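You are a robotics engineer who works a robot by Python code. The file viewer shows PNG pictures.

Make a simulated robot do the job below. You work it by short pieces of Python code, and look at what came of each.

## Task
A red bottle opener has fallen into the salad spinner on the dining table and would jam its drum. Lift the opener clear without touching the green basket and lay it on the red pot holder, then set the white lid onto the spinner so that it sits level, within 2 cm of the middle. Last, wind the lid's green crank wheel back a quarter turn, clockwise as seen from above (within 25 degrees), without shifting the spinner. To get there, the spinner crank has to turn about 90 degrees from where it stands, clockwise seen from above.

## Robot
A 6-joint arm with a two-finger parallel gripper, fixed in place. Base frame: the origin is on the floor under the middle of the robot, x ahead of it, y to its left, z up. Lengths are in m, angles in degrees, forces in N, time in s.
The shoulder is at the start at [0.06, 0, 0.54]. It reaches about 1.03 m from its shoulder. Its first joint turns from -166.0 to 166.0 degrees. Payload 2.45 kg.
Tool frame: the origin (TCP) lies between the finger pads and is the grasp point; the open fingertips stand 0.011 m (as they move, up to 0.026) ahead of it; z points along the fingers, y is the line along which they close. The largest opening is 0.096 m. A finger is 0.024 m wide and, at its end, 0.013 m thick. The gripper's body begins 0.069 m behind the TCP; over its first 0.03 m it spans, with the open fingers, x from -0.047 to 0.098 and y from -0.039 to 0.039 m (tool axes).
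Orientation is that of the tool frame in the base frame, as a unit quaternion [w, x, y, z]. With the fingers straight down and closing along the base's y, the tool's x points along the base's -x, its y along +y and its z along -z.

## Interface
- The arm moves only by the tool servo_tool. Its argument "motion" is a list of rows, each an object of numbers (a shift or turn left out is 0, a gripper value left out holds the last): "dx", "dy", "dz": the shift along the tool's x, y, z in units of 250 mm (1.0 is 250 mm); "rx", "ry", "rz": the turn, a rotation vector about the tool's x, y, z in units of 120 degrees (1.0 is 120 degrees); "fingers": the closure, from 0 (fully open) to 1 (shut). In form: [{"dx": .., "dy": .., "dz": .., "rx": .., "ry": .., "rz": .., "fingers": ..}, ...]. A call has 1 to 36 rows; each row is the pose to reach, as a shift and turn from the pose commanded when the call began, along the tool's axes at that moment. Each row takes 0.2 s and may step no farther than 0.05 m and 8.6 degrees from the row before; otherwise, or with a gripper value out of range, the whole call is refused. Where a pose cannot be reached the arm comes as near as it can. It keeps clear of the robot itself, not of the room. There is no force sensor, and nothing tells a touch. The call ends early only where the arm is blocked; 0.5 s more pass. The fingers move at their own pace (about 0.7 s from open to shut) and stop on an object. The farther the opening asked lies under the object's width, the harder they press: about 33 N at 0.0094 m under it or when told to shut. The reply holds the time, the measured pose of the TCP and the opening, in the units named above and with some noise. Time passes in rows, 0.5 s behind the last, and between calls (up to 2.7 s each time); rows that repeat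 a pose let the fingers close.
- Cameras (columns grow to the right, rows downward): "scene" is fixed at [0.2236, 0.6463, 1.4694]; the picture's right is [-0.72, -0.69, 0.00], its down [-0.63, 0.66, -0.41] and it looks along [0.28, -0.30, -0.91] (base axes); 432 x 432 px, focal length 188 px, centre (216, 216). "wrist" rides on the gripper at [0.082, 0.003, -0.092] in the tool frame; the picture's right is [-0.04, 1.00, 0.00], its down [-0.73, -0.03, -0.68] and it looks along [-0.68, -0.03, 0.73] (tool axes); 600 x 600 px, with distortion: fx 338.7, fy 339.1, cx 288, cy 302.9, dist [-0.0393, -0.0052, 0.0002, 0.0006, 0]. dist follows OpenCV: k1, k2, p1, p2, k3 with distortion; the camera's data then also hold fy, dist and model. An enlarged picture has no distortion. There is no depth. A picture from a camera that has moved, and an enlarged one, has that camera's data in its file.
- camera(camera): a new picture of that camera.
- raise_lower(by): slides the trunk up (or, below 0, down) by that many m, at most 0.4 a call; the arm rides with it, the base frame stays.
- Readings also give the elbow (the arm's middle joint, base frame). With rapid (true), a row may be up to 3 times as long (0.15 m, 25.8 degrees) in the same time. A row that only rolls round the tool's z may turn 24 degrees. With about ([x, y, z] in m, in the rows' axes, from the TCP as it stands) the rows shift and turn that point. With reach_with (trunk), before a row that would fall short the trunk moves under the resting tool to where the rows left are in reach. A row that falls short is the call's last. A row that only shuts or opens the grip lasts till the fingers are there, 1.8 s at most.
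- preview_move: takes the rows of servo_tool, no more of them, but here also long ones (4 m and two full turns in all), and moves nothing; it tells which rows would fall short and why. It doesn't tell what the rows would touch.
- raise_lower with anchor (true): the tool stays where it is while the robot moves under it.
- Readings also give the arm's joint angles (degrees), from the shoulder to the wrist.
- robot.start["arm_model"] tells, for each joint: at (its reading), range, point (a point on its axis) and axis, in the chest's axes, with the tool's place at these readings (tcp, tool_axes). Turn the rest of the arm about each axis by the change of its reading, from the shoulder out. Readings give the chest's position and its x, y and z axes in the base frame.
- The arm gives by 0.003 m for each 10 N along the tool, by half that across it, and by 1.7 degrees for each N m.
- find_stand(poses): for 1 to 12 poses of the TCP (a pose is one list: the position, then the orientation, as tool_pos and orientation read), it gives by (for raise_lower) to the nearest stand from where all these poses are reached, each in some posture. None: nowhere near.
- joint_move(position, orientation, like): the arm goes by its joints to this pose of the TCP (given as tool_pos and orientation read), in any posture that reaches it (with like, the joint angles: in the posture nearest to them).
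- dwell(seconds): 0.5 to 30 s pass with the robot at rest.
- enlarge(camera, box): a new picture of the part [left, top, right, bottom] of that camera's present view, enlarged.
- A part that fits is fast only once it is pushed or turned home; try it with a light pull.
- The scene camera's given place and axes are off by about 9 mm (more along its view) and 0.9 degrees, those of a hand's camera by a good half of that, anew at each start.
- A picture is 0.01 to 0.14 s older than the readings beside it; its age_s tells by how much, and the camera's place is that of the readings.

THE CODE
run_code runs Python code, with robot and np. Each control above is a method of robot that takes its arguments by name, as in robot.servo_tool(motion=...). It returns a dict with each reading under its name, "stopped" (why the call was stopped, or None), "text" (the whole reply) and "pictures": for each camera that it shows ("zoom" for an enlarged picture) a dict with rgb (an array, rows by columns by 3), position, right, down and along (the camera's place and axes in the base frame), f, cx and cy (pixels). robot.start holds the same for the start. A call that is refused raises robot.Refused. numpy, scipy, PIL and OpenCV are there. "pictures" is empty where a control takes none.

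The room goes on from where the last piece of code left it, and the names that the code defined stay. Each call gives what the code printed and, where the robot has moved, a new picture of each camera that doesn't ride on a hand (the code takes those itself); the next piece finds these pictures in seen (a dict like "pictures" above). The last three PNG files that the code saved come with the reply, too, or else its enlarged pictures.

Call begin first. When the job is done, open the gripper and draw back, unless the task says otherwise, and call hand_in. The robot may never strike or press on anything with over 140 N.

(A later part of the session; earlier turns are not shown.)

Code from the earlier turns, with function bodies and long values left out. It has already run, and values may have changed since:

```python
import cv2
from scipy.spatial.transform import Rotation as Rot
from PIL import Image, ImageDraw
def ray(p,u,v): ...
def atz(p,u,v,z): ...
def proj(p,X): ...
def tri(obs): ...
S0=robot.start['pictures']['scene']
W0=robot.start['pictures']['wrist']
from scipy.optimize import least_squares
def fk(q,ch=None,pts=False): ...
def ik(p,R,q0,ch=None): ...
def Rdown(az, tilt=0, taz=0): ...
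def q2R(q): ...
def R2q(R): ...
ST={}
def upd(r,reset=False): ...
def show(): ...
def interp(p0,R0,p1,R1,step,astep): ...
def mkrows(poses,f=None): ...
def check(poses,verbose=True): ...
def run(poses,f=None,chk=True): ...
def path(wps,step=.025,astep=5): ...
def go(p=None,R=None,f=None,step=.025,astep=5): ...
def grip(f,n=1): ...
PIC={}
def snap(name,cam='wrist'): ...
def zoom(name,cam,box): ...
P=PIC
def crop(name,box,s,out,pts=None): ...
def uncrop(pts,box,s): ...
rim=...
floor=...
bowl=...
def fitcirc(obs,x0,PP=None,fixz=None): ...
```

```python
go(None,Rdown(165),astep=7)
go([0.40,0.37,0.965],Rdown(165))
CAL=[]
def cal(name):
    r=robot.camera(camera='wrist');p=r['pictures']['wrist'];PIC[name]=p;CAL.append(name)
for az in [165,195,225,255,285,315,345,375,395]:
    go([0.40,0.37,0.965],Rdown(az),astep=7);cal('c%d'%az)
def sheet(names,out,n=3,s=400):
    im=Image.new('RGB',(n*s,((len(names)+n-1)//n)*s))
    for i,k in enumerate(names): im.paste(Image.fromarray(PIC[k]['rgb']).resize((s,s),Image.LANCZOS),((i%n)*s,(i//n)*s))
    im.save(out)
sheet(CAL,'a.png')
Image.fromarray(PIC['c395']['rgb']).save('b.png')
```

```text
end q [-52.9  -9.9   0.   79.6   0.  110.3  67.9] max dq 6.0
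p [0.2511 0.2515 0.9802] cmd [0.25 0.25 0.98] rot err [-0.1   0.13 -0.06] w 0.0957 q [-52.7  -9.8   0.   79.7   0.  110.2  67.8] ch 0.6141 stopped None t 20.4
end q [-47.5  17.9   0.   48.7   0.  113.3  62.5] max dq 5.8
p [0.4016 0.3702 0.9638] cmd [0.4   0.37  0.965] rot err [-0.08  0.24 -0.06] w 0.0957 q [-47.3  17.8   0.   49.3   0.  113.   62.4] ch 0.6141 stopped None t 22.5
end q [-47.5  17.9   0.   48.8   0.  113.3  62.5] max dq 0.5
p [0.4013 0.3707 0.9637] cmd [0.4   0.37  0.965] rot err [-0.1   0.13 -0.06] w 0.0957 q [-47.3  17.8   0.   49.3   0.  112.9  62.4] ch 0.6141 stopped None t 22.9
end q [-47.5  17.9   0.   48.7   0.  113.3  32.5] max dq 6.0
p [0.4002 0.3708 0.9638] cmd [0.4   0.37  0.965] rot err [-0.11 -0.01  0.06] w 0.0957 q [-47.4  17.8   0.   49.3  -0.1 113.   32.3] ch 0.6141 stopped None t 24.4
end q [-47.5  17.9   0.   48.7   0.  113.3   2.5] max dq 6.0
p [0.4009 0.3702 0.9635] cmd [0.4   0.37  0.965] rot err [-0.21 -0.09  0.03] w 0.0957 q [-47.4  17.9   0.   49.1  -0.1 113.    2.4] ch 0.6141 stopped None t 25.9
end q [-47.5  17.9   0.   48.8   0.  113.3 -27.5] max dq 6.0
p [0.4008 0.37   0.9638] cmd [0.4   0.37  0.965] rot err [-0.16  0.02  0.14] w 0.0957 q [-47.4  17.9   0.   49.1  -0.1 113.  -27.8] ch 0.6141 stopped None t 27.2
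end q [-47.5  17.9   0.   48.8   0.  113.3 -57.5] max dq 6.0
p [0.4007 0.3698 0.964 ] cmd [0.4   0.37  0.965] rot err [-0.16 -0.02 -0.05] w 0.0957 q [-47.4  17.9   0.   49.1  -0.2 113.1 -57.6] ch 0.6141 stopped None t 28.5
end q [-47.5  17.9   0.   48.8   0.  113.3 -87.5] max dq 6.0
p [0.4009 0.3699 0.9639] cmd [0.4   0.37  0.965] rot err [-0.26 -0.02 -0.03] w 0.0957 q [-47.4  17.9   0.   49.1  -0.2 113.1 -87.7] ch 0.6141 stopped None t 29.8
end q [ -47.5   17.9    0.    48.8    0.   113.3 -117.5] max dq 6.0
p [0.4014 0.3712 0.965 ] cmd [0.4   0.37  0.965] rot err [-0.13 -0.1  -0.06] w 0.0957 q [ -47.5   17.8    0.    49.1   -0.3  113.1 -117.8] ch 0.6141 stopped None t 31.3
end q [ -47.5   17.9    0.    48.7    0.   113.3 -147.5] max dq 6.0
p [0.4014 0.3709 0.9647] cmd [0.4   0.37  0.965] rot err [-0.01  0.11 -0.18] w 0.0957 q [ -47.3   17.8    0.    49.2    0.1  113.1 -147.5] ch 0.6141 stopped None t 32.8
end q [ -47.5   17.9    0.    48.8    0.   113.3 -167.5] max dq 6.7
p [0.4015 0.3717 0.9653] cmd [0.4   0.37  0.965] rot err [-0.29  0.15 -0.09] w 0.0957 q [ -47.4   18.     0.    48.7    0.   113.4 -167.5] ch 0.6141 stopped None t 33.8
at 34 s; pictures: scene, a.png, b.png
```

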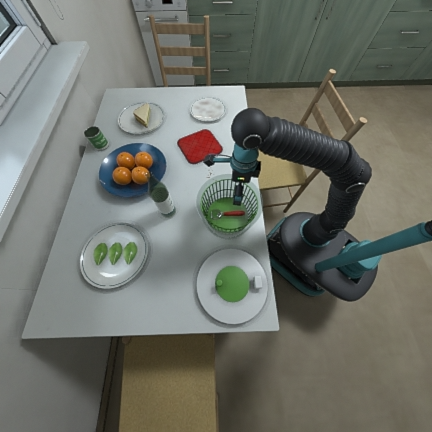

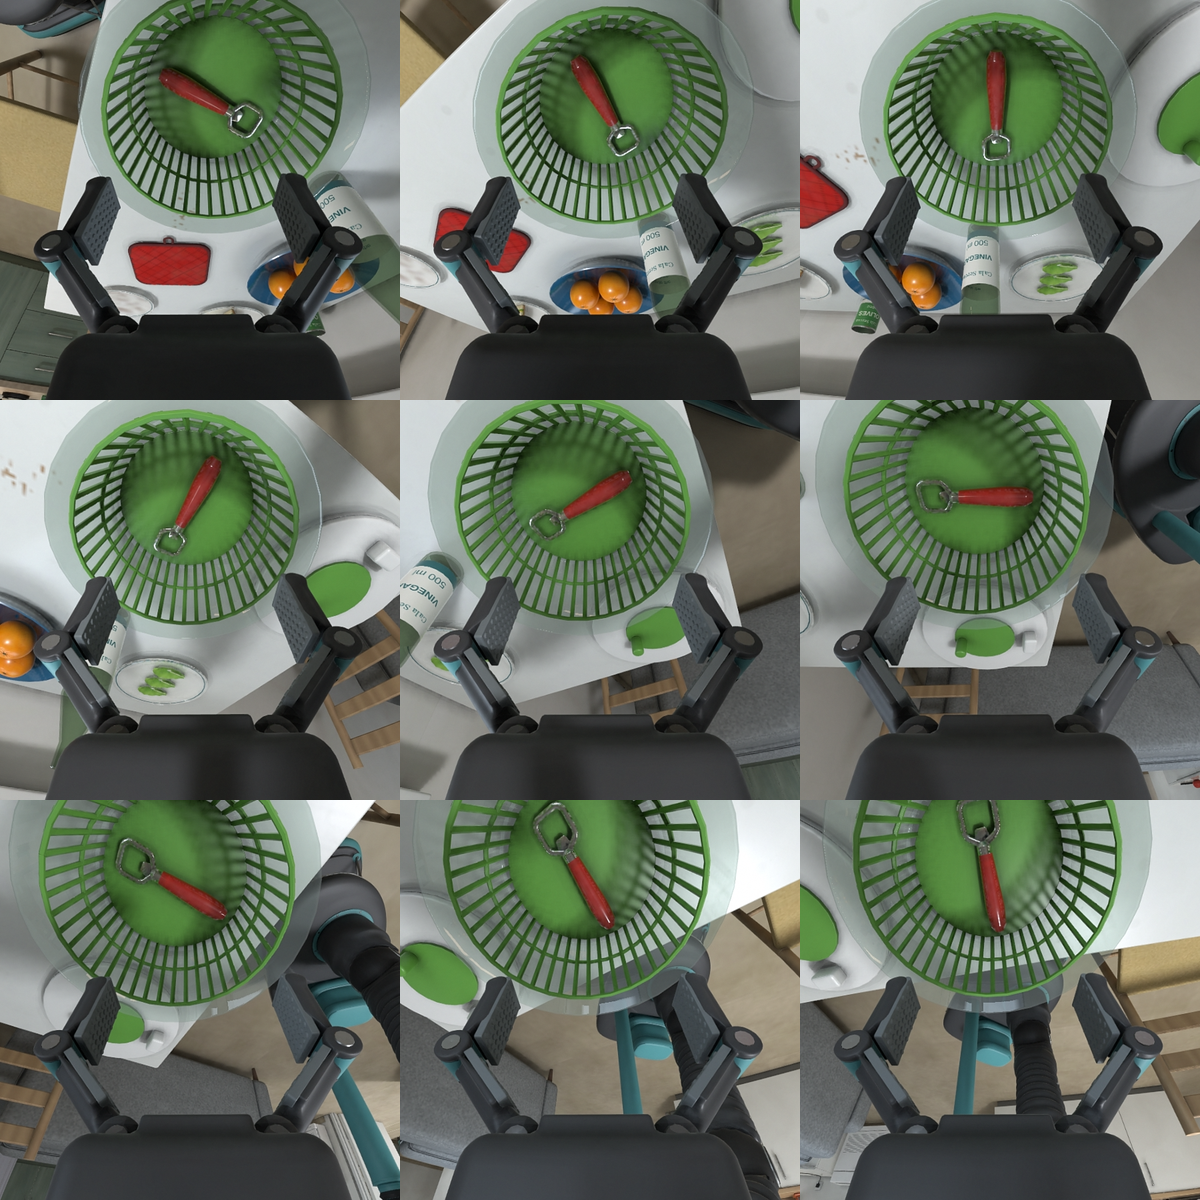

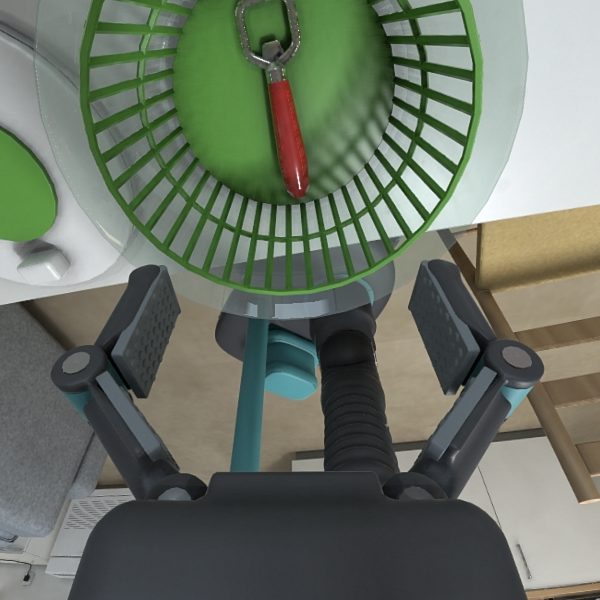

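```python
go([0.41,0.38,0.95],Rdown(395,15,47),astep=6);cal('t15')
go([0.43,0.40,0.94],Rdown(395,30,47),astep=6);cal('t30')
go([0.44,0.41,0.94],Rdown(395,45,47),astep=6);cal('t45')
go([0.41,0.38,0.94],Rdown(395,55,47),astep=6);cal('t55')
go([0.44,0.41,1.03],Rdown(395,45,47),astep=6);cal('t45h')
go([0.52,0.30,0.98],Rdown(380,40,33),astep=6);cal('p1')
go([0.66,0.20,0.96],Rdown(365,40,18),astep=6);cal('p2')
go([0.74,0.20,0.90],Rdown(363,35,16),astep=6);cal('p3')
sheet(CAL[-8:],'a.png')
Image.fromarray(PIC['p3']['rgb']).save('b.png')
```

```text
end q [ -47.5    8.6    0.    65.4   -0.1   91.  -167.5] max dq 7.5
p [0.4114 0.3797 0.9495] cmd [0.41 0.38 0.95] rot err [-0.09  0.17 -0.02] w 0.0957 q [ -47.4    8.6    0.    65.6   -0.2   90.9 -167.6] ch 0.6141 stopped None t 34.9
end q [ -47.4    3.1    0.    77.1   -0.2   69.8 -167.6] max dq 7.2
p [0.432  0.4007 0.9386] cmd [0.43 0.4  0.94] rot err [-0.21  0.07  0.05] w 0.0957 q [ -47.3    3.3    0.    77.1   -0.2   69.7 -167.7] ch 0.6141 stopped None t 35.8
end q [ -47.3   -2.5    0.    88.7   -0.3   48.8 -167.6] max dq 7.1
p [0.4414 0.41   0.9403] cmd [0.44 0.41 0.94] rot err [-0.05 -0.02  0.01] w 0.0957 q [ -47.1   -2.4    0.    89.     0.    48.4 -167.8] ch 0.6141 stopped None t 36.9
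end q [ -47.7  -12.2    0.   102.5   -1.    34.7 -166.8] max dq 6.9
p [0.4125 0.3804 0.9388] cmd [0.41 0.38 0.94] rot err [ 0.28 -0.18 -0.02] w 0.0957 q [ -47.5  -12.3    0.   103.1   -0.7   33.8 -167.1] ch 0.6141 stopped None t 37.8
end q [ -47.4    1.4    0.    70.4   -0.3   63.1 -167.6] max dq 9.2
p [0.4415 0.4111 1.0296] cmd [0.44 0.41 1.03] rot err [0.02 0.12 0.07] w 0.0957 q [ -47.1    1.4    0.    70.8    0.    62.8 -167.8] ch 0.6141 stopped None t 39.1
end q [ -33.3   -0.     0.    78.    -0.2   62.1 -166.7] max dq 2.4
p [0.5211 0.3    0.9795] cmd [0.52 0.3  0.98] rot err [0.16 0.2  0.31] w 0.0957 q [ -32.8    0.1    0.    78.     0.6   61.9 -167.5] ch 0.6141 stopped None t 40.7
end q [ -18.7   11.4    0.    67.1   -0.5   61.5 -166.3] max dq 2.3
p [0.6599 0.1987 0.9597] cmd [0.66 0.2  0.96] rot err [-0.09  0.06  0.1 ] w 0.0957 q [ -18.6   11.4    0.    67.5   -0.5   61.1 -166.5] ch 0.6141 stopped None t 42.8
end q [ -16.5   24.7    0.    55.2   -0.3   65.  -166.4] max dq 3.7
p [0.7407 0.2006 0.899 ] cmd [0.74 0.2  0.9 ] rot err [0.14 0.25 0.19] w 0.0957 q [ -16.4   24.9    0.    55.3    0.    65.  -166.6] ch 0.6142 stopped None t 44.0
at 44 s; pictures: scene, a.png, b.png
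```

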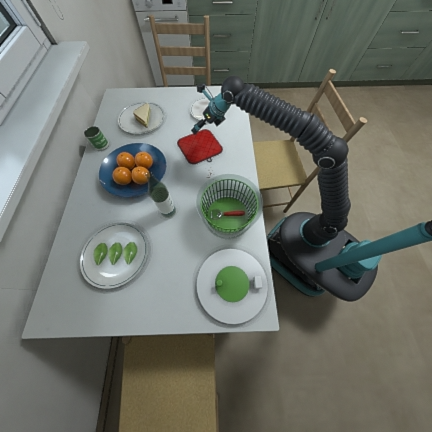

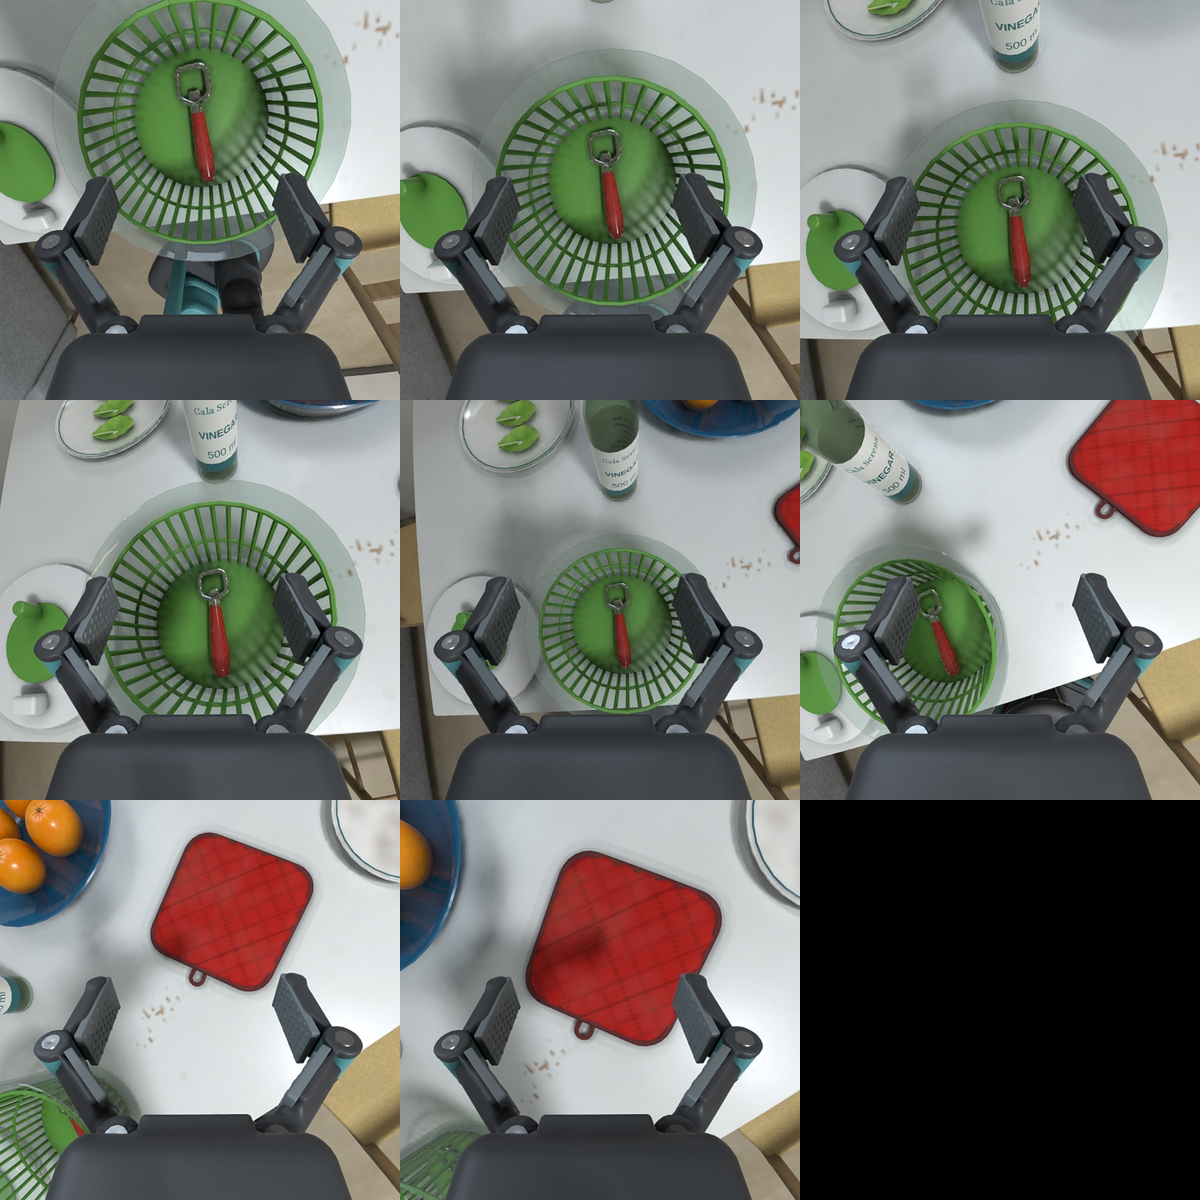

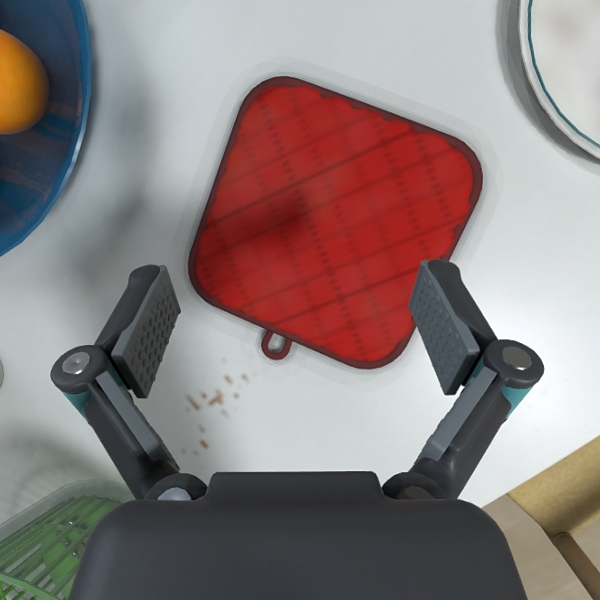

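```python
names=['w1','w2','w3','w4','w5']+CAL
mask=np.full((600,600),255,np.uint8)
cv2.fillPoly(mask,[np.array([(125,255),(175,255),(190,310),(160,400),(215,462),(385,462),(435,400),(400,300),(415,250),(465,255),(500,330),(555,350),(548,400),(475,490),(540,600),(55,600),(110,490),(45,390),(45,350),(95,335)],np.int32)],0)
mask[250:600,:]=mask[250:600,:]
m2=np.zeros_like(mask);cv2.fillPoly(m2,[np.array([(175,250),(190,310),(160,400),(215,462),(385,462),(435,400),(400,300),(415,250)],np.int32)],255);mask=np.maximum(mask,m2)
sift=cv2.SIFT_create(contrastThreshold=0.02,enable_precise_upscale=True)
FE={}
for k in names:
    g=cv2.cvtColor(PIC[k]['rgb'],cv2.COLOR_RGB2GRAY);kp,de=sift.detectAndCompute(g,mask)
    uv=np.array([x.pt for x in kp]);p=PIC[k]
    K=np.array([[p['f'],0,p['cx']],[0,p['fy'],p['cy']],[0,0,1]])
    xy=cv2.undistortPoints(uv[:,None,:],K,np.array(p['dist']))[:,0]
    Rc=np.stack([p['right'],p['down'],p['along']],1);d=np.c_[xy,np.ones(len(xy))]@Rc.T;d/=np.linalg.norm(d,axis=1)[:,None]
    FE[k]=dict(uv=uv,de=de,xy=xy,d=d,o=np.array(p['position']))
par={}
def find(a):
    while par.setdefault(a,a)!=a: a=par[a]
    return a
bf=cv2.BFMatcher();nm=0
for i,a in enumerate(names):
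    for b in names[i+1:]:
        A,B=FE[a],FE[b]
        for m,n in bf.knnMatch(A['de'],B['de'],k=2):
            if m.distance<0.7*n.distance:
                d1,d2=A['d'][m.queryIdx],B['d'][m.trainIdx];bl=B['o']-A['o']
                t=np.linalg.lstsq(np.stack([d1,-d2],1),bl,rcond=None)[0]
                gap=np.linalg.norm(A['o']+t[0]*d1-B['o']-t[1]*d2)
                if t.min()>.1 and t.max()<1.5 and gap<0.006+0.015*t.mean():
                    par[find((a,m.queryIdx))]=find((b,m.trainIdx));nm+=1
tr={}
for x in list(par): tr.setdefault(find(x),[]).append(x)
TR=[t for t in tr.values() if len(t)>=2 and len({k for k,_ in t})==len(t)]
print(nm,len(TR),np.bincount([len(t) for t in TR]))
print({k:sum(1 for t in TR for kk,_ in t if kk==k) for k in names})
```

```text
2854 1032 [  0   0 722 189  67  22  15   5   5   3   3   1]
{'w1': 59, 'w2': 117, 'w3': 45, 'w4': 43, 'w5': 25, 'c165': 97, 'c195': 133, 'c225': 152, 'c255': 141, 'c285': 130, 'c315': 96, 'c345': 103, 'c375': 152, 'c395': 222, 't15': 291, 't30': 226, 't45': 194, 't55': 132, 't45h': 126, 'p1': 63, 'p2': 46, 'p3': 29}
at 44 s; pictures: none, as the robot has not moved
```

```python
from scipy.sparse import lil_matrix
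def runBA(TR,x0=None,loss='soft_l1'):
    vi=[];pi=[];xy=[]
    for j,t in enumerate(TR):
        for k,i in t: vi.append(names.index(k));pi.append(j);xy.append(FE[k]['xy'][i])
    vi=np.array(vi);pi=np.array(pi);xy=np.array(xy);nv=len(names);npnt=len(TR)
    O=np.array([PIC[k]['position'] for k in names]);RC=np.array([np.stack([PIC[k]['right'],PIC[k]['down'],PIC[k]['along']],1) for k in names])
    RC=Rot.from_matrix(RC).as_matrix()
    def cams(x):
        dv=x[6:].reshape(nv,6)
        R=Rot.from_rotvec(dv[:,3:]).as_matrix()@RC@Rot.from_rotvec(x[3:6]).as_matrix()
        return O+RC@x[:3]+dv[:,:3],R
    def pts(x,w=None):
        o,R=cams(x);d=np.einsum('nij,nj->ni',R[vi],np.c_[xy,np.ones(len(xy))]);d/=np.linalg.norm(d,axis=1)[:,None]
        M=np.eye(3)-d[:,:,None]*d[:,None,:]
        A=np.zeros((npnt,3,3));b=np.zeros((npnt,3));np.add.at(A,pi,M);np.add.at(b,pi,np.einsum('nij,nj->ni',M,o[vi]))
        X=np.linalg.solve(A+1e-9*np.eye(3),b[...,None])[...,0]
        c=np.einsum('nji,nj->ni',R[vi],X[pi]-o[vi])
        return X,(c[:,:2]/c[:,2:]-xy)*339
    def f(x):
        X,e=pts(x);dv=x[6:].reshape(nv,6)
        n=np.linalg.norm(e,axis=1,keepdims=True)/.6
        e=e/.6*np.sqrt(np.log1p(n**2+1e-12)/(n**2+1e-12))
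        return np.r_[e.ravel(),(dv[:,:3]/.0006).ravel(),(dv[:,3:]/np.radians(.12)).ravel(),x[:3]/.005,x[3:6]/.01]
    x0=np.zeros(6+6*nv) if x0 is None else x0
    s=least_squares(f,x0,x_scale=1e-3,max_nfev=40)
    X,e=pts(s.x);en=np.linalg.norm(e,axis=1);mx=np.zeros(npnt);np.maximum.at(mx,pi,en)
    cov=np.linalg.inv(s.jac.T@s.jac)
    print('mount',s.x[:3]*1000,np.degrees(s.x[3:6]),'sd',np.sqrt(np.diag(cov))[:3]*1000,np.degrees(np.sqrt(np.diag(cov))[3:6]),'med',np.median(en))
    return s.x,X,mx,cams(s.x)
x,X,mx,cm=runBA(TR)
TR2=[t for t,m in zip(TR,mx) if m<1.2];print(len(TR2))
x,X,mx,cm=runBA(TR2,x)
dv=x[6:].reshape(-1,6);print(np.c_[dv[:,:3]*1000,np.degrees(dv[:,3:])].round(2))
```

```text
mount [-2.7097 -2.1303 -4.8856] [ 0.0154  0.341  -0.7372] sd [0.2418 0.4004 0.6012] [0.0546 0.0471 0.065 ] med 0.48759441808215703
648
mount [-2.5405 -2.2877 -4.7984] [ 0.0106  0.3157 -0.778 ] sd [0.2657 0.4437 0.625 ] [0.0597 0.0501 0.0668] med 0.20251807201899086
[[ 0.24 -0.    0.3   0.07  0.01  0.01]
 [ 0.26  0.07  0.13 -0.06 -0.04 -0.09]
 [-0.01 -0.34  0.49  0.1  -0.04 -0.03]
 [ 0.33  0.86 -0.08 -0.02 -0.08  0.03]
 [-0.24 -0.28 -0.08 -0.01  0.03  0.09]
 [-0.21 -0.03  0.16 -0.04 -0.02  0.06]
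 [ 0.06  0.47  0.51  0.01 -0.   -0.03]
 [-0.37  0.42  0.4   0.12 -0.01  0.07]
 [ 0.3  -0.74 -0.16  0.09  0.08 -0.07]
 [ 0.1  -0.26 -0.53 -0.09 -0.05 -0.06]
 [ 0.14 -0.37  0.04 -0.09 -0.05 -0.09]
 [ 0.44 -0.02 -0.25 -0.08 -0.01  0.04]
 [ 0.51 -1.24  0.42 -0.16 -0.09  0.03]
 [-0.98  1.1   0.24  0.19  0.04  0.04]
 [-0.87 -0.06 -0.66 -0.   -0.03 -0.02]
 [-0.07  0.66  0.28  0.04  0.03  0.01]
 [ 0.14  0.8  -0.47  0.01  0.01 -0.11]
 [-0.31 -0.19  0.32  0.07 -0.05  0.07]
 [ 0.66 -0.05 -1.15 -0.07  0.02  0.13]
 [-0.08 -0.23  0.04  0.03  0.12  0.02]
 [ 0.57 -0.18 -0.79 -0.01 -0.14  0.05]
 [-0.62 -0.38  0.81 -0.02  0.07  0.01]]
at 44 s; pictures: none, as the robot has not moved
```

```python
MT=x[:3].copy();MR=Rot.from_rotvec(x[3:6]).as_matrix()
def fix(p):
    q=dict(p);Rc=Rot.from_matrix(np.stack([p['right'],p['down'],p['along']],1)).as_matrix()
    q['position']=np.array(p['position'])+Rc@MT;R=Rc@MR;q['right'],q['down'],q['along']=R.T;return q
C={}
for i,k in enumerate(names):
    q=dict(PIC[k]);q['position']=cm[0][i];q['right'],q['down'],q['along']=cm[1][i].T;C[k]=q
for k in ['z4','z5']:
    q=dict(PIC[k]);b=C['w'+k[1]]
    for a in ['position','right','down','along']: q[a]=b[a]
    C[k]=q
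# camera in the tool frame
def intool(p,tp,tR):
    q=dict(p);q['position']=tR.T@(p['position']-tp)
    for a in ['right','down','along']: q[a]=tR.T@p[a]
    return q
WT=intool(fix(W0),np.array(robot.start['tool_pos']),q2R(robot.start['orientation']))
print({a:WT[a] for a in ['position','right','down','along']})
def aty(p,u,v,y):
    o,d=ray(p,u,v);return o+d*(y-o[1])/d[1]
zl=zoom('fl','wrist',[90,240,210,410]);zr=zoom('fr','wrist',[385,240,505,410])
print(zl['rgb'].shape,zl['f'],zl['cx'],zl['cy'])
print(fitcirc(rim,[.42,.39,.88,.1],C));print(fitcirc(floor,[.42,.39,.77,.08],C));print(fitcirc(bowl,[.42,.39,.89,.12],C))
tabz=[X[j] for j in range(len(X)) if abs(X[j,2]-.75)<.02 and .5<X[j,0]<.68 and .18<X[j,1]<.33]
print(np.array(tabz))
```

```text
{'position': array([ 0.0868,  0.0009, -0.0935]), 'right': array([-0.0254,  0.9997,  0.0072]), 'down': array([-0.7349, -0.0138, -0.6781]), 'along': array([-0.6777, -0.0225,  0.7349])}
(600, 600, 3) 1174.7 785.9 221.5
(array([0.4172, 0.3893, 0.8695, 0.1021]), np.float64(0.0013174493644122983))
(array([0.4174, 0.3899, 0.7644, 0.0845]), np.float64(0.0006127769524830235))
(array([0.4168, 0.3912, 0.8793, 0.1192]), np.float64(0.001966864087605811))
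[[0.571  0.2963 0.7513]
 [0.6224 0.2811 0.7508]
 [0.625  0.286  0.7518]
 [0.619  0.3005 0.7515]
 [0.6072 0.3101 0.7512]
 [0.5828 0.2935 0.7498]
 [0.6253 0.2878 0.7512]
 [0.5897 0.2955 0.7511]
 [0.6076 0.3102 0.751 ]
 [0.6104 0.2753 0.7507]
 [0.6104 0.2753 0.7507]
 [0.6467 0.2581 0.7508]
 [0.5647 0.314  0.75  ]
 [0.6278 0.2645 0.7509]
 [0.6682 0.227  0.7609]
 [0.6797 0.2332 0.7568]
 [0.6181 0.2872 0.7509]
 [0.5747 0.2935 0.7518]
 [0.6418 0.2731 0.7517]
 [0.6145 0.2765 0.7524]
 [0.6076 0.3102 0.7511]
 [0.6651 0.2377 0.7504]
 [0.6234 0.2753 0.751 ]
 [0.612  0.3018 0.751 ]
 [0.6182 0.2871 0.7508]
 [0.5249 0.241  0.7605]
 [0.5756 0.2939 0.76  ]
 [0.6234 0.2946 0.7511]
 [0.5724 0.286  0.7496]
 [0.6119 0.3019 0.7515]
 [0.6327 0.2732 0.7503]
 [0.6281 0.2646 0.7508]
 [0.6281 0.2647 0.7509]
 [0.628  0.2647 0.751 ]
 [0.6281 0.2647 0.7508]
 [0.5751 0.2934 0.7515]
 [0.5752 0.2934 0.7509]
 [0.5792 0.291  0.7508]
 [0.6426 0.273  0.7514]
 [0.6427 0.273  0.7509]
 [0.659  0.2773 0.7521]
 [0.6725 0.2395 0.7577]
 [0.6465 0.2581 0.7515]
 [0.6467 0.2581 0.7512]
 [0.6241 0.2727 0.7509]
 [0.628  0.2647 0.7512]
 [0.6391 0.2761 0.7509]
 [0.6751 0.2101 0.7587]]
at 44 s; pictures: fl.png, fr.png
```

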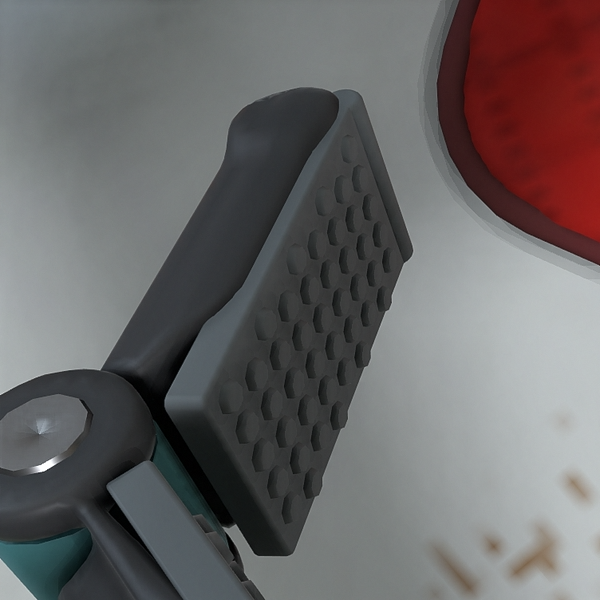

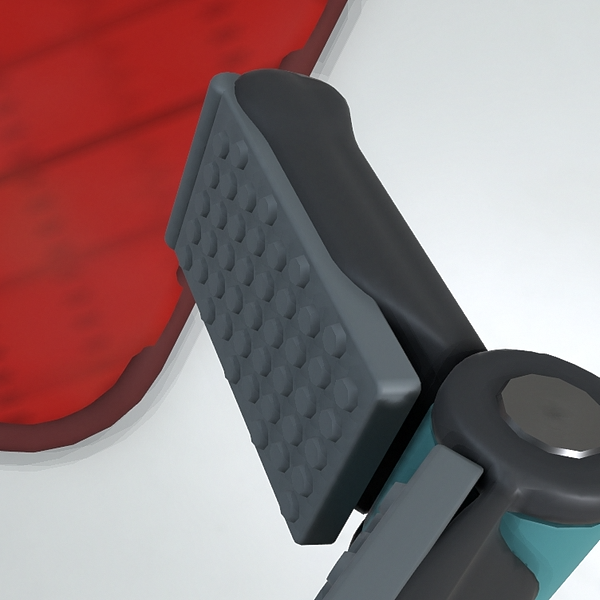

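```python
def ztool(z):
    q=dict(z)
    for a in ['position','right','down','along']: q[a]=WT[a]
    return q
L,Rr=ztool(zl),ztool(zr)
for a,b in [((357,92),(216,75)),((413,254),(166,243)),((292,553),(297,542)),((205,411),(380,398))]:
    print(aty(L,*a,-.0483),aty(Rr,*b,.0483))
print(tri([(WT,0,0),(W0,1,1)])[1] is None)
for f in [0.55,0.8]:
    grip(f,1);zoom('f%d'%(f*100),'wrist',[200,200,390,390]);print(ST['w'])
crop('t30',(260,180,380,380),5,'a.png')
```

```text
[ 0.012  -0.0483  0.0093] [0.0121 0.0483 0.0097]
[-0.0129 -0.0483  0.0097] [-0.0127  0.0483  0.0096]
[-0.0094 -0.0483 -0.034 ] [-0.0088  0.0483 -0.0341]
[ 0.0126 -0.0483 -0.0346] [ 0.0128  0.0483 -0.0347]
False
p [0.7409 0.2011 0.8987] cmd [0.74 0.2  0.9 ] rot err [0.14 0.25 0.19] w 0.043 q [ -16.5   24.9    0.    55.3   -0.1   64.9 -166.6] ch 0.6141 stopped None t 45.2
0.043
p [0.7414 0.2015 0.8999] cmd [0.74 0.2  0.9 ] rot err [0.14 0.25 0.19] w 0.0193 q [ -16.5   24.9    0.    55.1   -0.1   65.1 -166.6] ch 0.6141 stopped None t 46.0
0.0193
at 46 s; pictures: scene, f55.png, f80.png, a.png
```

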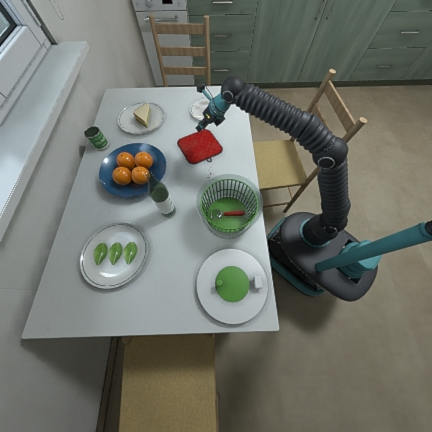

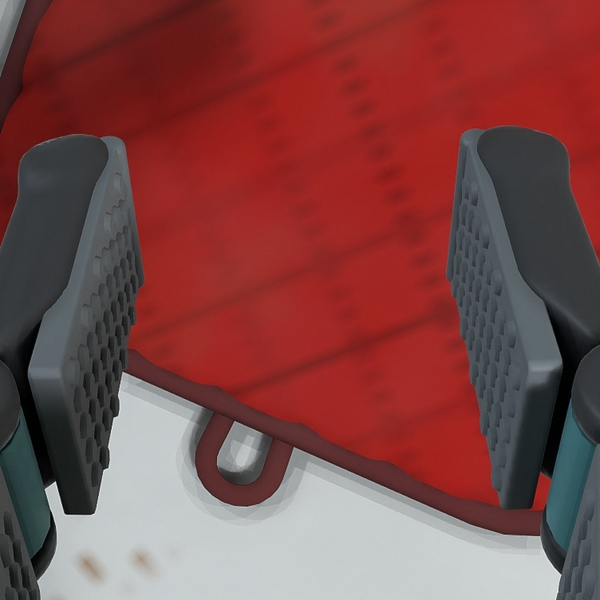

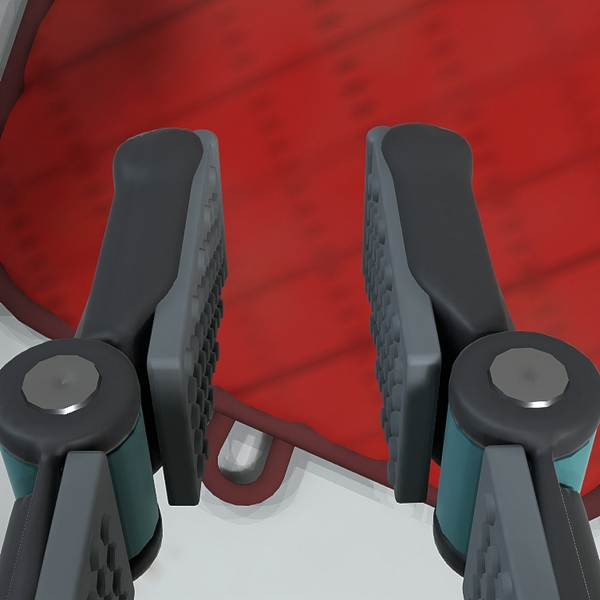

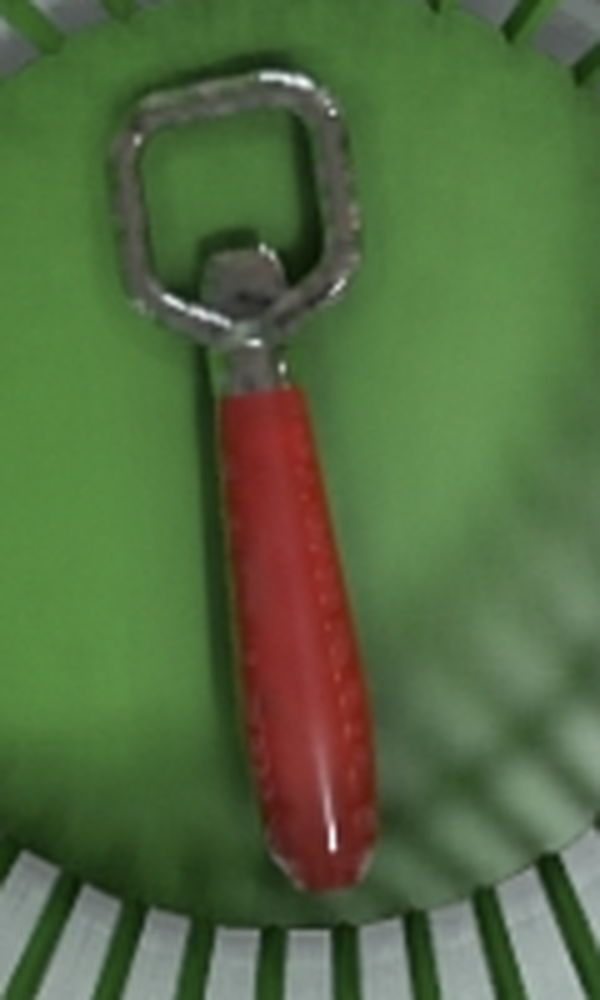

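```python
def atx(p,u,v,xx):
    o,d=ray(p,u,v);return o+d*(xx-o[0])/d[0]
for k,a,b in [('f55',(121,138),(464,131)),('f80',(214,131),(369,128))]:
    z=ztool(PIC[k]);print(k,atx(z,*a,.012),atx(z,*b,.012))
def redmask(rgb):
    a=rgb.astype(float);return (a[...,0]-a[...,1])
views=['c165','c195','c225','c255','c285','c315','c345','c375','c395','t15','t30','t45','t55','w2']
# handle centroid & end points
obs=[]
MS={}
for k in views:
    rm=redmask(C[k]['rgb']);m=(rm>5).astype(np.uint8)
    u,v=proj(C[k],[.405,.378,.772])[0]
    n,lab,st,ce=cv2.connectedComponentsWithStats(m)
    j=1+np.argmin([np.hypot(*(ce[i]-[u,v]))+(1e3 if st[i,4]<300 else 0) for i in range(1,n)])
    mm=(lab==j).astype(np.uint8);cn=max(cv2.findContours(mm,cv2.RETR_EXTERNAL,cv2.CHAIN_APPROX_NONE)[0],key=len)
    mm=np.zeros_like(mm);cv2.fillPoly(mm,[cn],1);MS[k]=mm
    yy,xx=np.nonzero(mm);obs.append((C[k],xx.mean(),yy.mean()))
print(tri(obs))
cen=tri(obs)[0]
g=np.mgrid[-.07:.07:.001,-.07:.07:.001,0:.03:.001].reshape(3,-1).T+[cen[0],cen[1],.758]
cnt=np.zeros(len(g))
for k in views:
    uv=np.round(proj(C[k],g)).astype(int).clip(0,599);cnt+=MS[k][uv[:,1],uv[:,0]]
V=g[cnt>=len(views)-1];c=V.mean(0);w_,e_=np.linalg.eigh(np.cov((V-c).T));ax=e_[:,2]*np.sign(e_[0,2]);print(c,ax,np.degrees(np.arctan2(ax[1],ax[0])))
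axh=np.r_[ax[:2],0];axh/=np.linalg.norm(axh);nrm=np.array([-axh[1],axh[0],0]);s=(V-c)@axh;t=(V-c)@nrm
for s0 in np.arange(-.045,.05,.01):
    m=abs(s-s0)<.002
    if m.any():
        wz=[(np.ptp(t[m&(abs(V[:,2]-z)<.0004)]) if (m&(abs(V[:,2]-z)<.0004)).any() else 0) for z in np.arange(.758,.788,.001)]
        print(round(s0,3),'t',t[m].min().round(4),t[m].max().round(4),'z',V[m,2].min().round(4),V[m,2].max().round(4),'widest at',.758+.001*np.argmax(wz))
print(s.min(),s.max())
```

```text
f55 [ 0.012  -0.0222  0.0238] [0.012 0.022 0.024]
f80 [ 0.012  -0.0102  0.025 ] [0.012  0.0099 0.0251]
(array([0.3976, 0.3708, 0.7678]), [0.0031426501768710723, 0.002320853689658597, 0.0015492937871708834, 0.001138294466261785, 0.0014333660816189789, 0.001333590063833074, 0.0019877957681699136, 0.0025429778574175797, 0.0024656979753597593, 0.0014575212593288377, 0.00017682562824733065, 0.0015241475308508568, 0.0007410589234071951, 0.0008052664719441891])
[0.3986 0.3709 0.7729] [ 0.7084  0.7056 -0.0186] 44.88531089613908
-0.035 t -0.0093 0.0098 z 0.758 0.787 widest at 0.777
-0.025 t -0.01 0.0105 z 0.758 0.787 widest at 0.778
-0.015 t -0.0107 0.0105 z 0.758 0.787 widest at 0.774
-0.005 t -0.0107 0.0105 z 0.758 0.787 widest at 0.775
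0.005 t -0.01 0.0098 z 0.758 0.787 widest at 0.777
0.015 t -0.0092 0.0092 z 0.758 0.787 widest at 0.772
0.025 t -0.0085 0.0085 z 0.758 0.787 widest at 0.773
0.035 t -0.0078 0.0078 z 0.758 0.787 widest at 0.772
0.045 t -0.0071 0.0071 z 0.758 0.786 widest at 0.773
-0.04242531403611303 0.04597842611544664
at 46 s; pictures: none, as the robot has not moved
```

```python
def biggest(k,seed):
    rm=redmask(C[k]['rgb']);m=(rm>25).astype(np.uint8);n,lab,st,ce=cv2.connectedComponentsWithStats(m)
    j=lab[seed[1],seed[0]];return max(cv2.findContours((lab==j).astype(np.uint8),cv2.RETR_EXTERNAL,cv2.CHAIN_APPROX_NONE)[0],key=len)[:,0]
for z in [.755,.76]:
  for k,seed in [('p2',(350,170)),('p3',(340,220)),('c165',(250,395))]:
    cn=biggest(k,seed);Q=np.array([atz(C[k],u,v,z)[:2] for u,v in cn]).astype(np.float32)
    print(z,k,cv2.minAreaRect(Q*1000))
print([X[j] for j in range(len(X)) if abs(X[j,2]-.755)<.02 and np.hypot(X[j,0]-.76,X[j,1]-.2)<.08])
for r_ in [.66,.68,.70,.72]:
    for tl in [0,5,8,10,12]:
        p=np.array([.06+r_*np.cos(.28),r_*np.sin(.28),.795]);q,e=ik(p,Rdown(16-10,tl,16),[-16,50,0,20,0,100,-168],ST['ch'])
        if e<1e-3: print(r_,tl,p,q.round(1));break
# handle end points
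e1=[];e2=[]
for k in views:
    if k in('w2',):continue
    yy,xx=np.nonzero(MS[k]);Q=np.array([atz(C[k],u,v,.772) for u,v in zip(xx,yy)]);s=(Q-c)@axh
    for lst,m in [(e1,s>s.max()-.003),(e2,s<s.min()+.003)]: lst.append((C[k],xx[m].mean(),yy[m].mean()))
print(tri(e1));print(tri(e2))
```

```text
0.755 p2 ((768.76708984375, 203.0416259765625), (191.45156860351562, 209.78231811523438), 72.14173126220703)
0.755 p3 ((768.0821533203125, 202.87710571289062), (191.44781494140625, 209.47476196289062), 72.06889343261719)
0.755 c165 ((773.2625732421875, 199.70680236816406), (190.91734313964844, 214.3965301513672), 71.91577911376953)
0.76 p2 ((767.2802734375, 202.74505615234375), (188.5561065673828, 206.60968017578125), 72.14173126220703)
0.76 p3 ((767.97265625, 202.56301879882812), (187.8976287841797, 205.5902862548828), 72.06889343261719)
0.76 c165 ((765.764404296875, 202.91653442382812), (187.77352905273438, 210.86614990234375), 71.91580200195312)
[array([0.694 , 0.2266, 0.7484]), array([0.6893, 0.2329, 0.7567])]
0.66 0 [0.6943 0.1824 0.795 ] [ -16.1   37.8    0.    43.5    0.    98.8 -169.9]
0.68 0 [0.7135 0.1879 0.795 ] [ -16.1   43.6    0.    32.9    0.   103.5 -169.9]
0.7 5 [0.7327 0.1934 0.795 ] [ -16.1   43.7    0.    32.8   -0.    98.5 -169.9]
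0.72 8 [0.752 0.199 0.795] [ -16.1   47.     0.    26.8   -0.    98.2 -169.9]
(array([0.4311, 0.4023, 0.7784]), [0.000547840081977905, 0.000624198335463394, 0.0003620404255744393, 0.00037237949935786435, 0.0005997844317802616, 0.0010718437718753519, 0.0005596091777066394, 0.00045982409888676884, 0.0005448506233263992, 0.00030691834838463065, 0.0001400247591767995, 0.00024412460420273133, 0.00046293617339430786])
(array([0.3691, 0.3414, 0.7813]), [0.0006890196244173503, 0.0008283351082686232, 0.0005677904248541204, 0.0010949897707188024, 0.0012023172817943876, 0.0010561752542885207, 0.00042144808637742317, 0.0006837036939306994, 0.0006881211982846912, 0.00010545345167408187, 0.00043027415134062777, 0.0001902475133142474, 0.00012531795008665278])
at 46 s; pictures: none, as the robot has not moved
```

```python
from scipy.ndimage import map_coordinates
views2=views+['w3','p1','t45h']
for s0 in [-.02,-.005,.01,.025]:
    rows=[]
    for k in views2:
        X0=c+axh*s0;X0[2]=.775;o=C[k]['position'];d=X0-o;n=np.cross(d,axh);n/=np.linalg.norm(n);n*=np.sign(n@nrm)
        tt=np.linspace(-.02,.02,161);prof=0
        for ds in np.linspace(-.003,.003,7):
            uv=proj(C[k],X0+axh*ds+tt[:,None]*n);prof=prof+map_coordinates(redmask(C[k]['rgb']),[uv[:,1],uv[:,0]],order=1)/7
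        top=prof[60:100].max();bg=np.minimum(prof[:15].mean(),prof[-15:].mean())
        m=np.nonzero(prof>15)[0]
        if len(m)<20: continue
        rows.append((k,n@nrm,n[2],(tt[m[0]]+tt[m[-1]])/2,tt[m[-1]]-tt[m[0]]))
    A=np.array([r[1:3] for r in rows]);b=np.array([r[3] for r in rows]);sol=np.linalg.lstsq(A,b,rcond=None)[0]
    print(s0,'t',sol[0].round(4),'z',(.775+sol[1]).round(4),'res',np.std(A@sol-b).round(4),[(r[0],round(r[2],2),round(r[4]*1000,1)) for r in rows if r[0] in('c225','c315','c165','w3','p1','t30')])
print('head',atz(C['t30'],260+225/5-.5,180+80/5-.5,.768),'butt',atz(C['t30'],260+328/5-.5,180+890/5-.5,.775))
```

```text
-0.02 t -0.0008 z 0.7818 res 0.0012 [('c165', np.float64(-0.25), np.float64(21.0)), ('c225', np.float64(0.0), np.float64(21.0)), ('c315', np.float64(0.3), np.float64(21.8)), ('t30', np.float64(0.07), np.float64(21.8)), ('w3', np.float64(-0.33), np.float64(7.0)), ('p1', np.float64(0.43), np.float64(21.5))]
-0.005 t -0.0002 z 0.7765 res 0.0003 [('c165', np.float64(-0.25), np.float64(20.8)), ('c225', np.float64(0.0), np.float64(21.2)), ('c315', np.float64(0.3), np.float64(21.2)), ('t30', np.float64(0.07), np.float64(21.5)), ('w3', np.float64(-0.33), np.float64(20.2)), ('p1', np.float64(0.43), np.float64(21.5))]
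0.01 t -0.0001 z 0.7756 res 0.0003 [('c165', np.float64(-0.25), np.float64(18.5)), ('c225', np.float64(0.0), np.float64(19.0)), ('c315', np.float64(0.3), np.float64(19.0)), ('t30', np.float64(0.07), np.float64(19.5)), ('w3', np.float64(-0.33), np.float64(18.3)), ('p1', np.float64(0.43), np.float64(19.0))]
0.025 t -0.0 z 0.7747 res 0.0003 [('c165', np.float64(-0.25), np.float64(16.8)), ('c225', np.float64(0.0), np.float64(17.0)), ('c315', np.float64(0.3), np.float64(17.0)), ('t30', np.float64(0.07), np.float64(17.5)), ('w3', np.float64(-0.33), np.float64(16.2)), ('p1', np.float64(0.43), np.float64(17.2))]
head [0.4686 0.4381 0.768 ] butt [0.3655 0.3395 0.775 ]
at 46 s; pictures: none, as the robot has not moved
```

```python
grip(0.52)
RG=Rdown(39,7,39)
gp=c+axh*0.009; gp[2]=0.776
TG=gp-RG[:,2]*0.020; TG[2]=0.7962
print(TG,ik(TG,RG,[-47,10,0,80,0,80,-170],ST['ch']))
run(path([([0.66,0.20,0.96],Rdown(365,35,18)),([0.50,0.30,0.965],Rdown(382,20,33)),([TG[0],TG[1],0.95],RG)],step=.03))
go([TG[0],TG[1],0.86],RG,step=.02)
p=snap('o1');C['o1']=fix(p)
def overlay(k,pts,out,box=(0,0,600,600),s=2):
    crop(k,box,s,out,proj(C[k],pts))
line=[c+axh*s_+[0,0,.776-c[2]] for s_ in np.arange(-.04,.046,.01)]
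circ=lambda cx,cy,z,r,n=48:[[cx+r*np.cos(a),cy+r*np.sin(a),z] for a in np.linspace(0,2*np.pi,n,endpoint=False)]
overlay('o1',line+circ(.4174,.3899,.7644,.0845),'a.png')
zoom('g2','scene',[170,130,290,250])
```

```text
p [0.7414 0.2016 0.8996] cmd [0.74 0.2  0.9 ] rot err [0.14 0.25 0.19] w 0.0463 q [ -16.5   25.     0.    55.1   -0.1   65.1 -166.5] ch 0.6141 stopped None t 46.8
[0.4031 0.3757 0.7962] (array([ -48.171 ,    7.8187,    0.    ,   88.8353,   -1.1406,   76.4355,
       -170.6256]), np.float64(5.653279541659296e-13))
end q [ -48.2   12.7    0.    59.    -1.1  101.4 -171.1] max dq 3.0
p [0.4036 0.3762 0.9504] cmd [0.4031 0.3757 0.95  ] rot err [ 0.02 -0.17 -0.14] w 0.0463 q [ -48.1   12.6    0.    59.2   -1.3  101.2 -171.1] ch 0.6141 stopped None t 50.5
end q [ -48.2    8.5    0.    78.5   -1.1   86.1 -170.8] max dq 4.4
p [0.4045 0.3763 0.8597] cmd [0.4031 0.3757 0.86  ] rot err [ 0.03 -0.17 -0.25] w 0.0463 q [ -48.1    8.5    0.    78.7   -1.2   85.8 -170.7] ch 0.6141 stopped None t 52.0
at 52 s; pictures: scene, o1.png, a.png, g2.png
```

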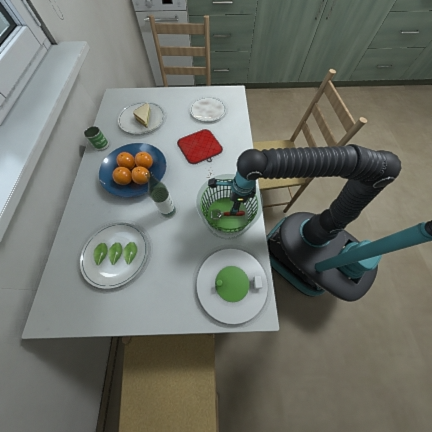

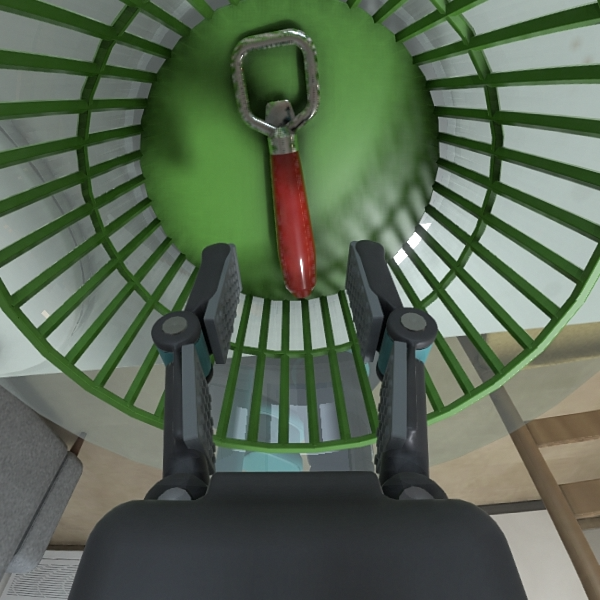

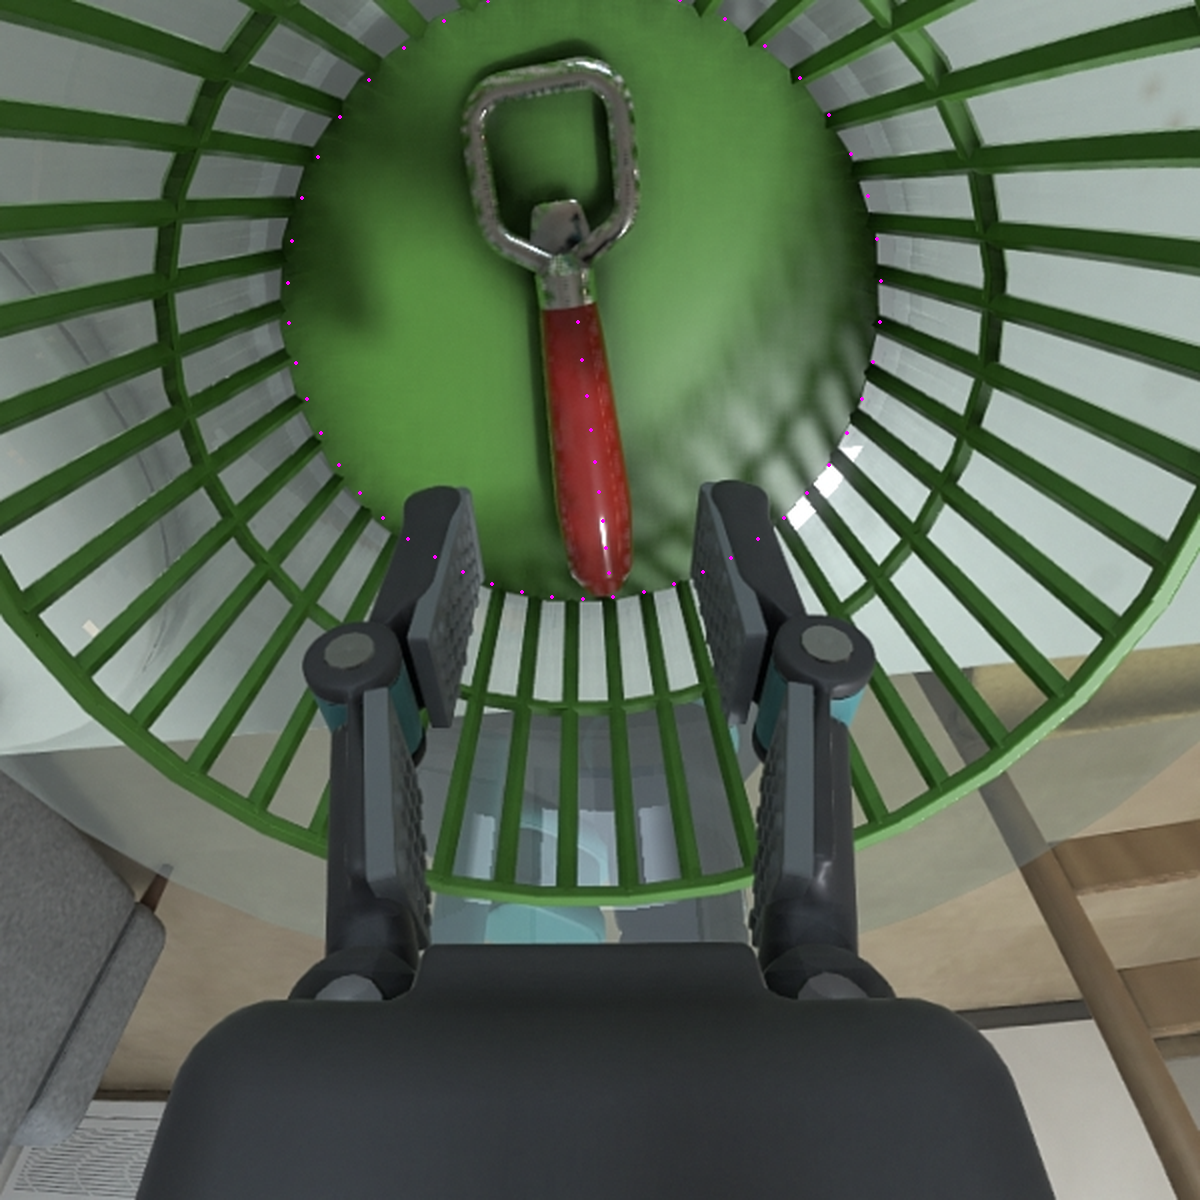

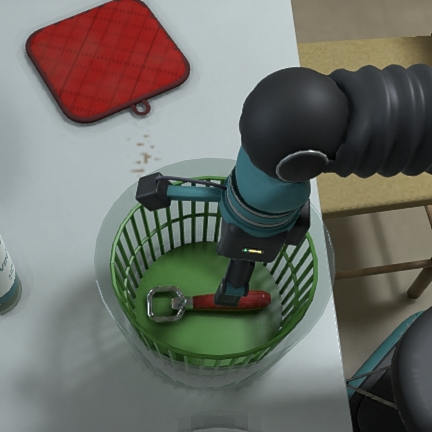

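```python
go([TG[0]-.0005,TG[1],0.812],RG,step=.01)
p=snap('o2');C['o2']=fix(p)
overlay('o2',line+circ(.4174,.3899,.7644,.0845),'a.png')
zoom('g2','scene',[185,150,285,250])
```

```text
end q [ -48.2    7.8    0.    86.5   -1.1   78.8 -170.6] max dq 1.7
p [0.4027 0.3758 0.8119] cmd [0.4026 0.3757 0.812 ] rot err [ 0.03 -0.17 -0.25] w 0.0463 q [ -48.     7.8    0.    86.7   -1.2   78.5 -170.6] ch 0.6141 stopped None t 53.3
at 53 s; pictures: scene, o2.png, a.png, g2.png
```

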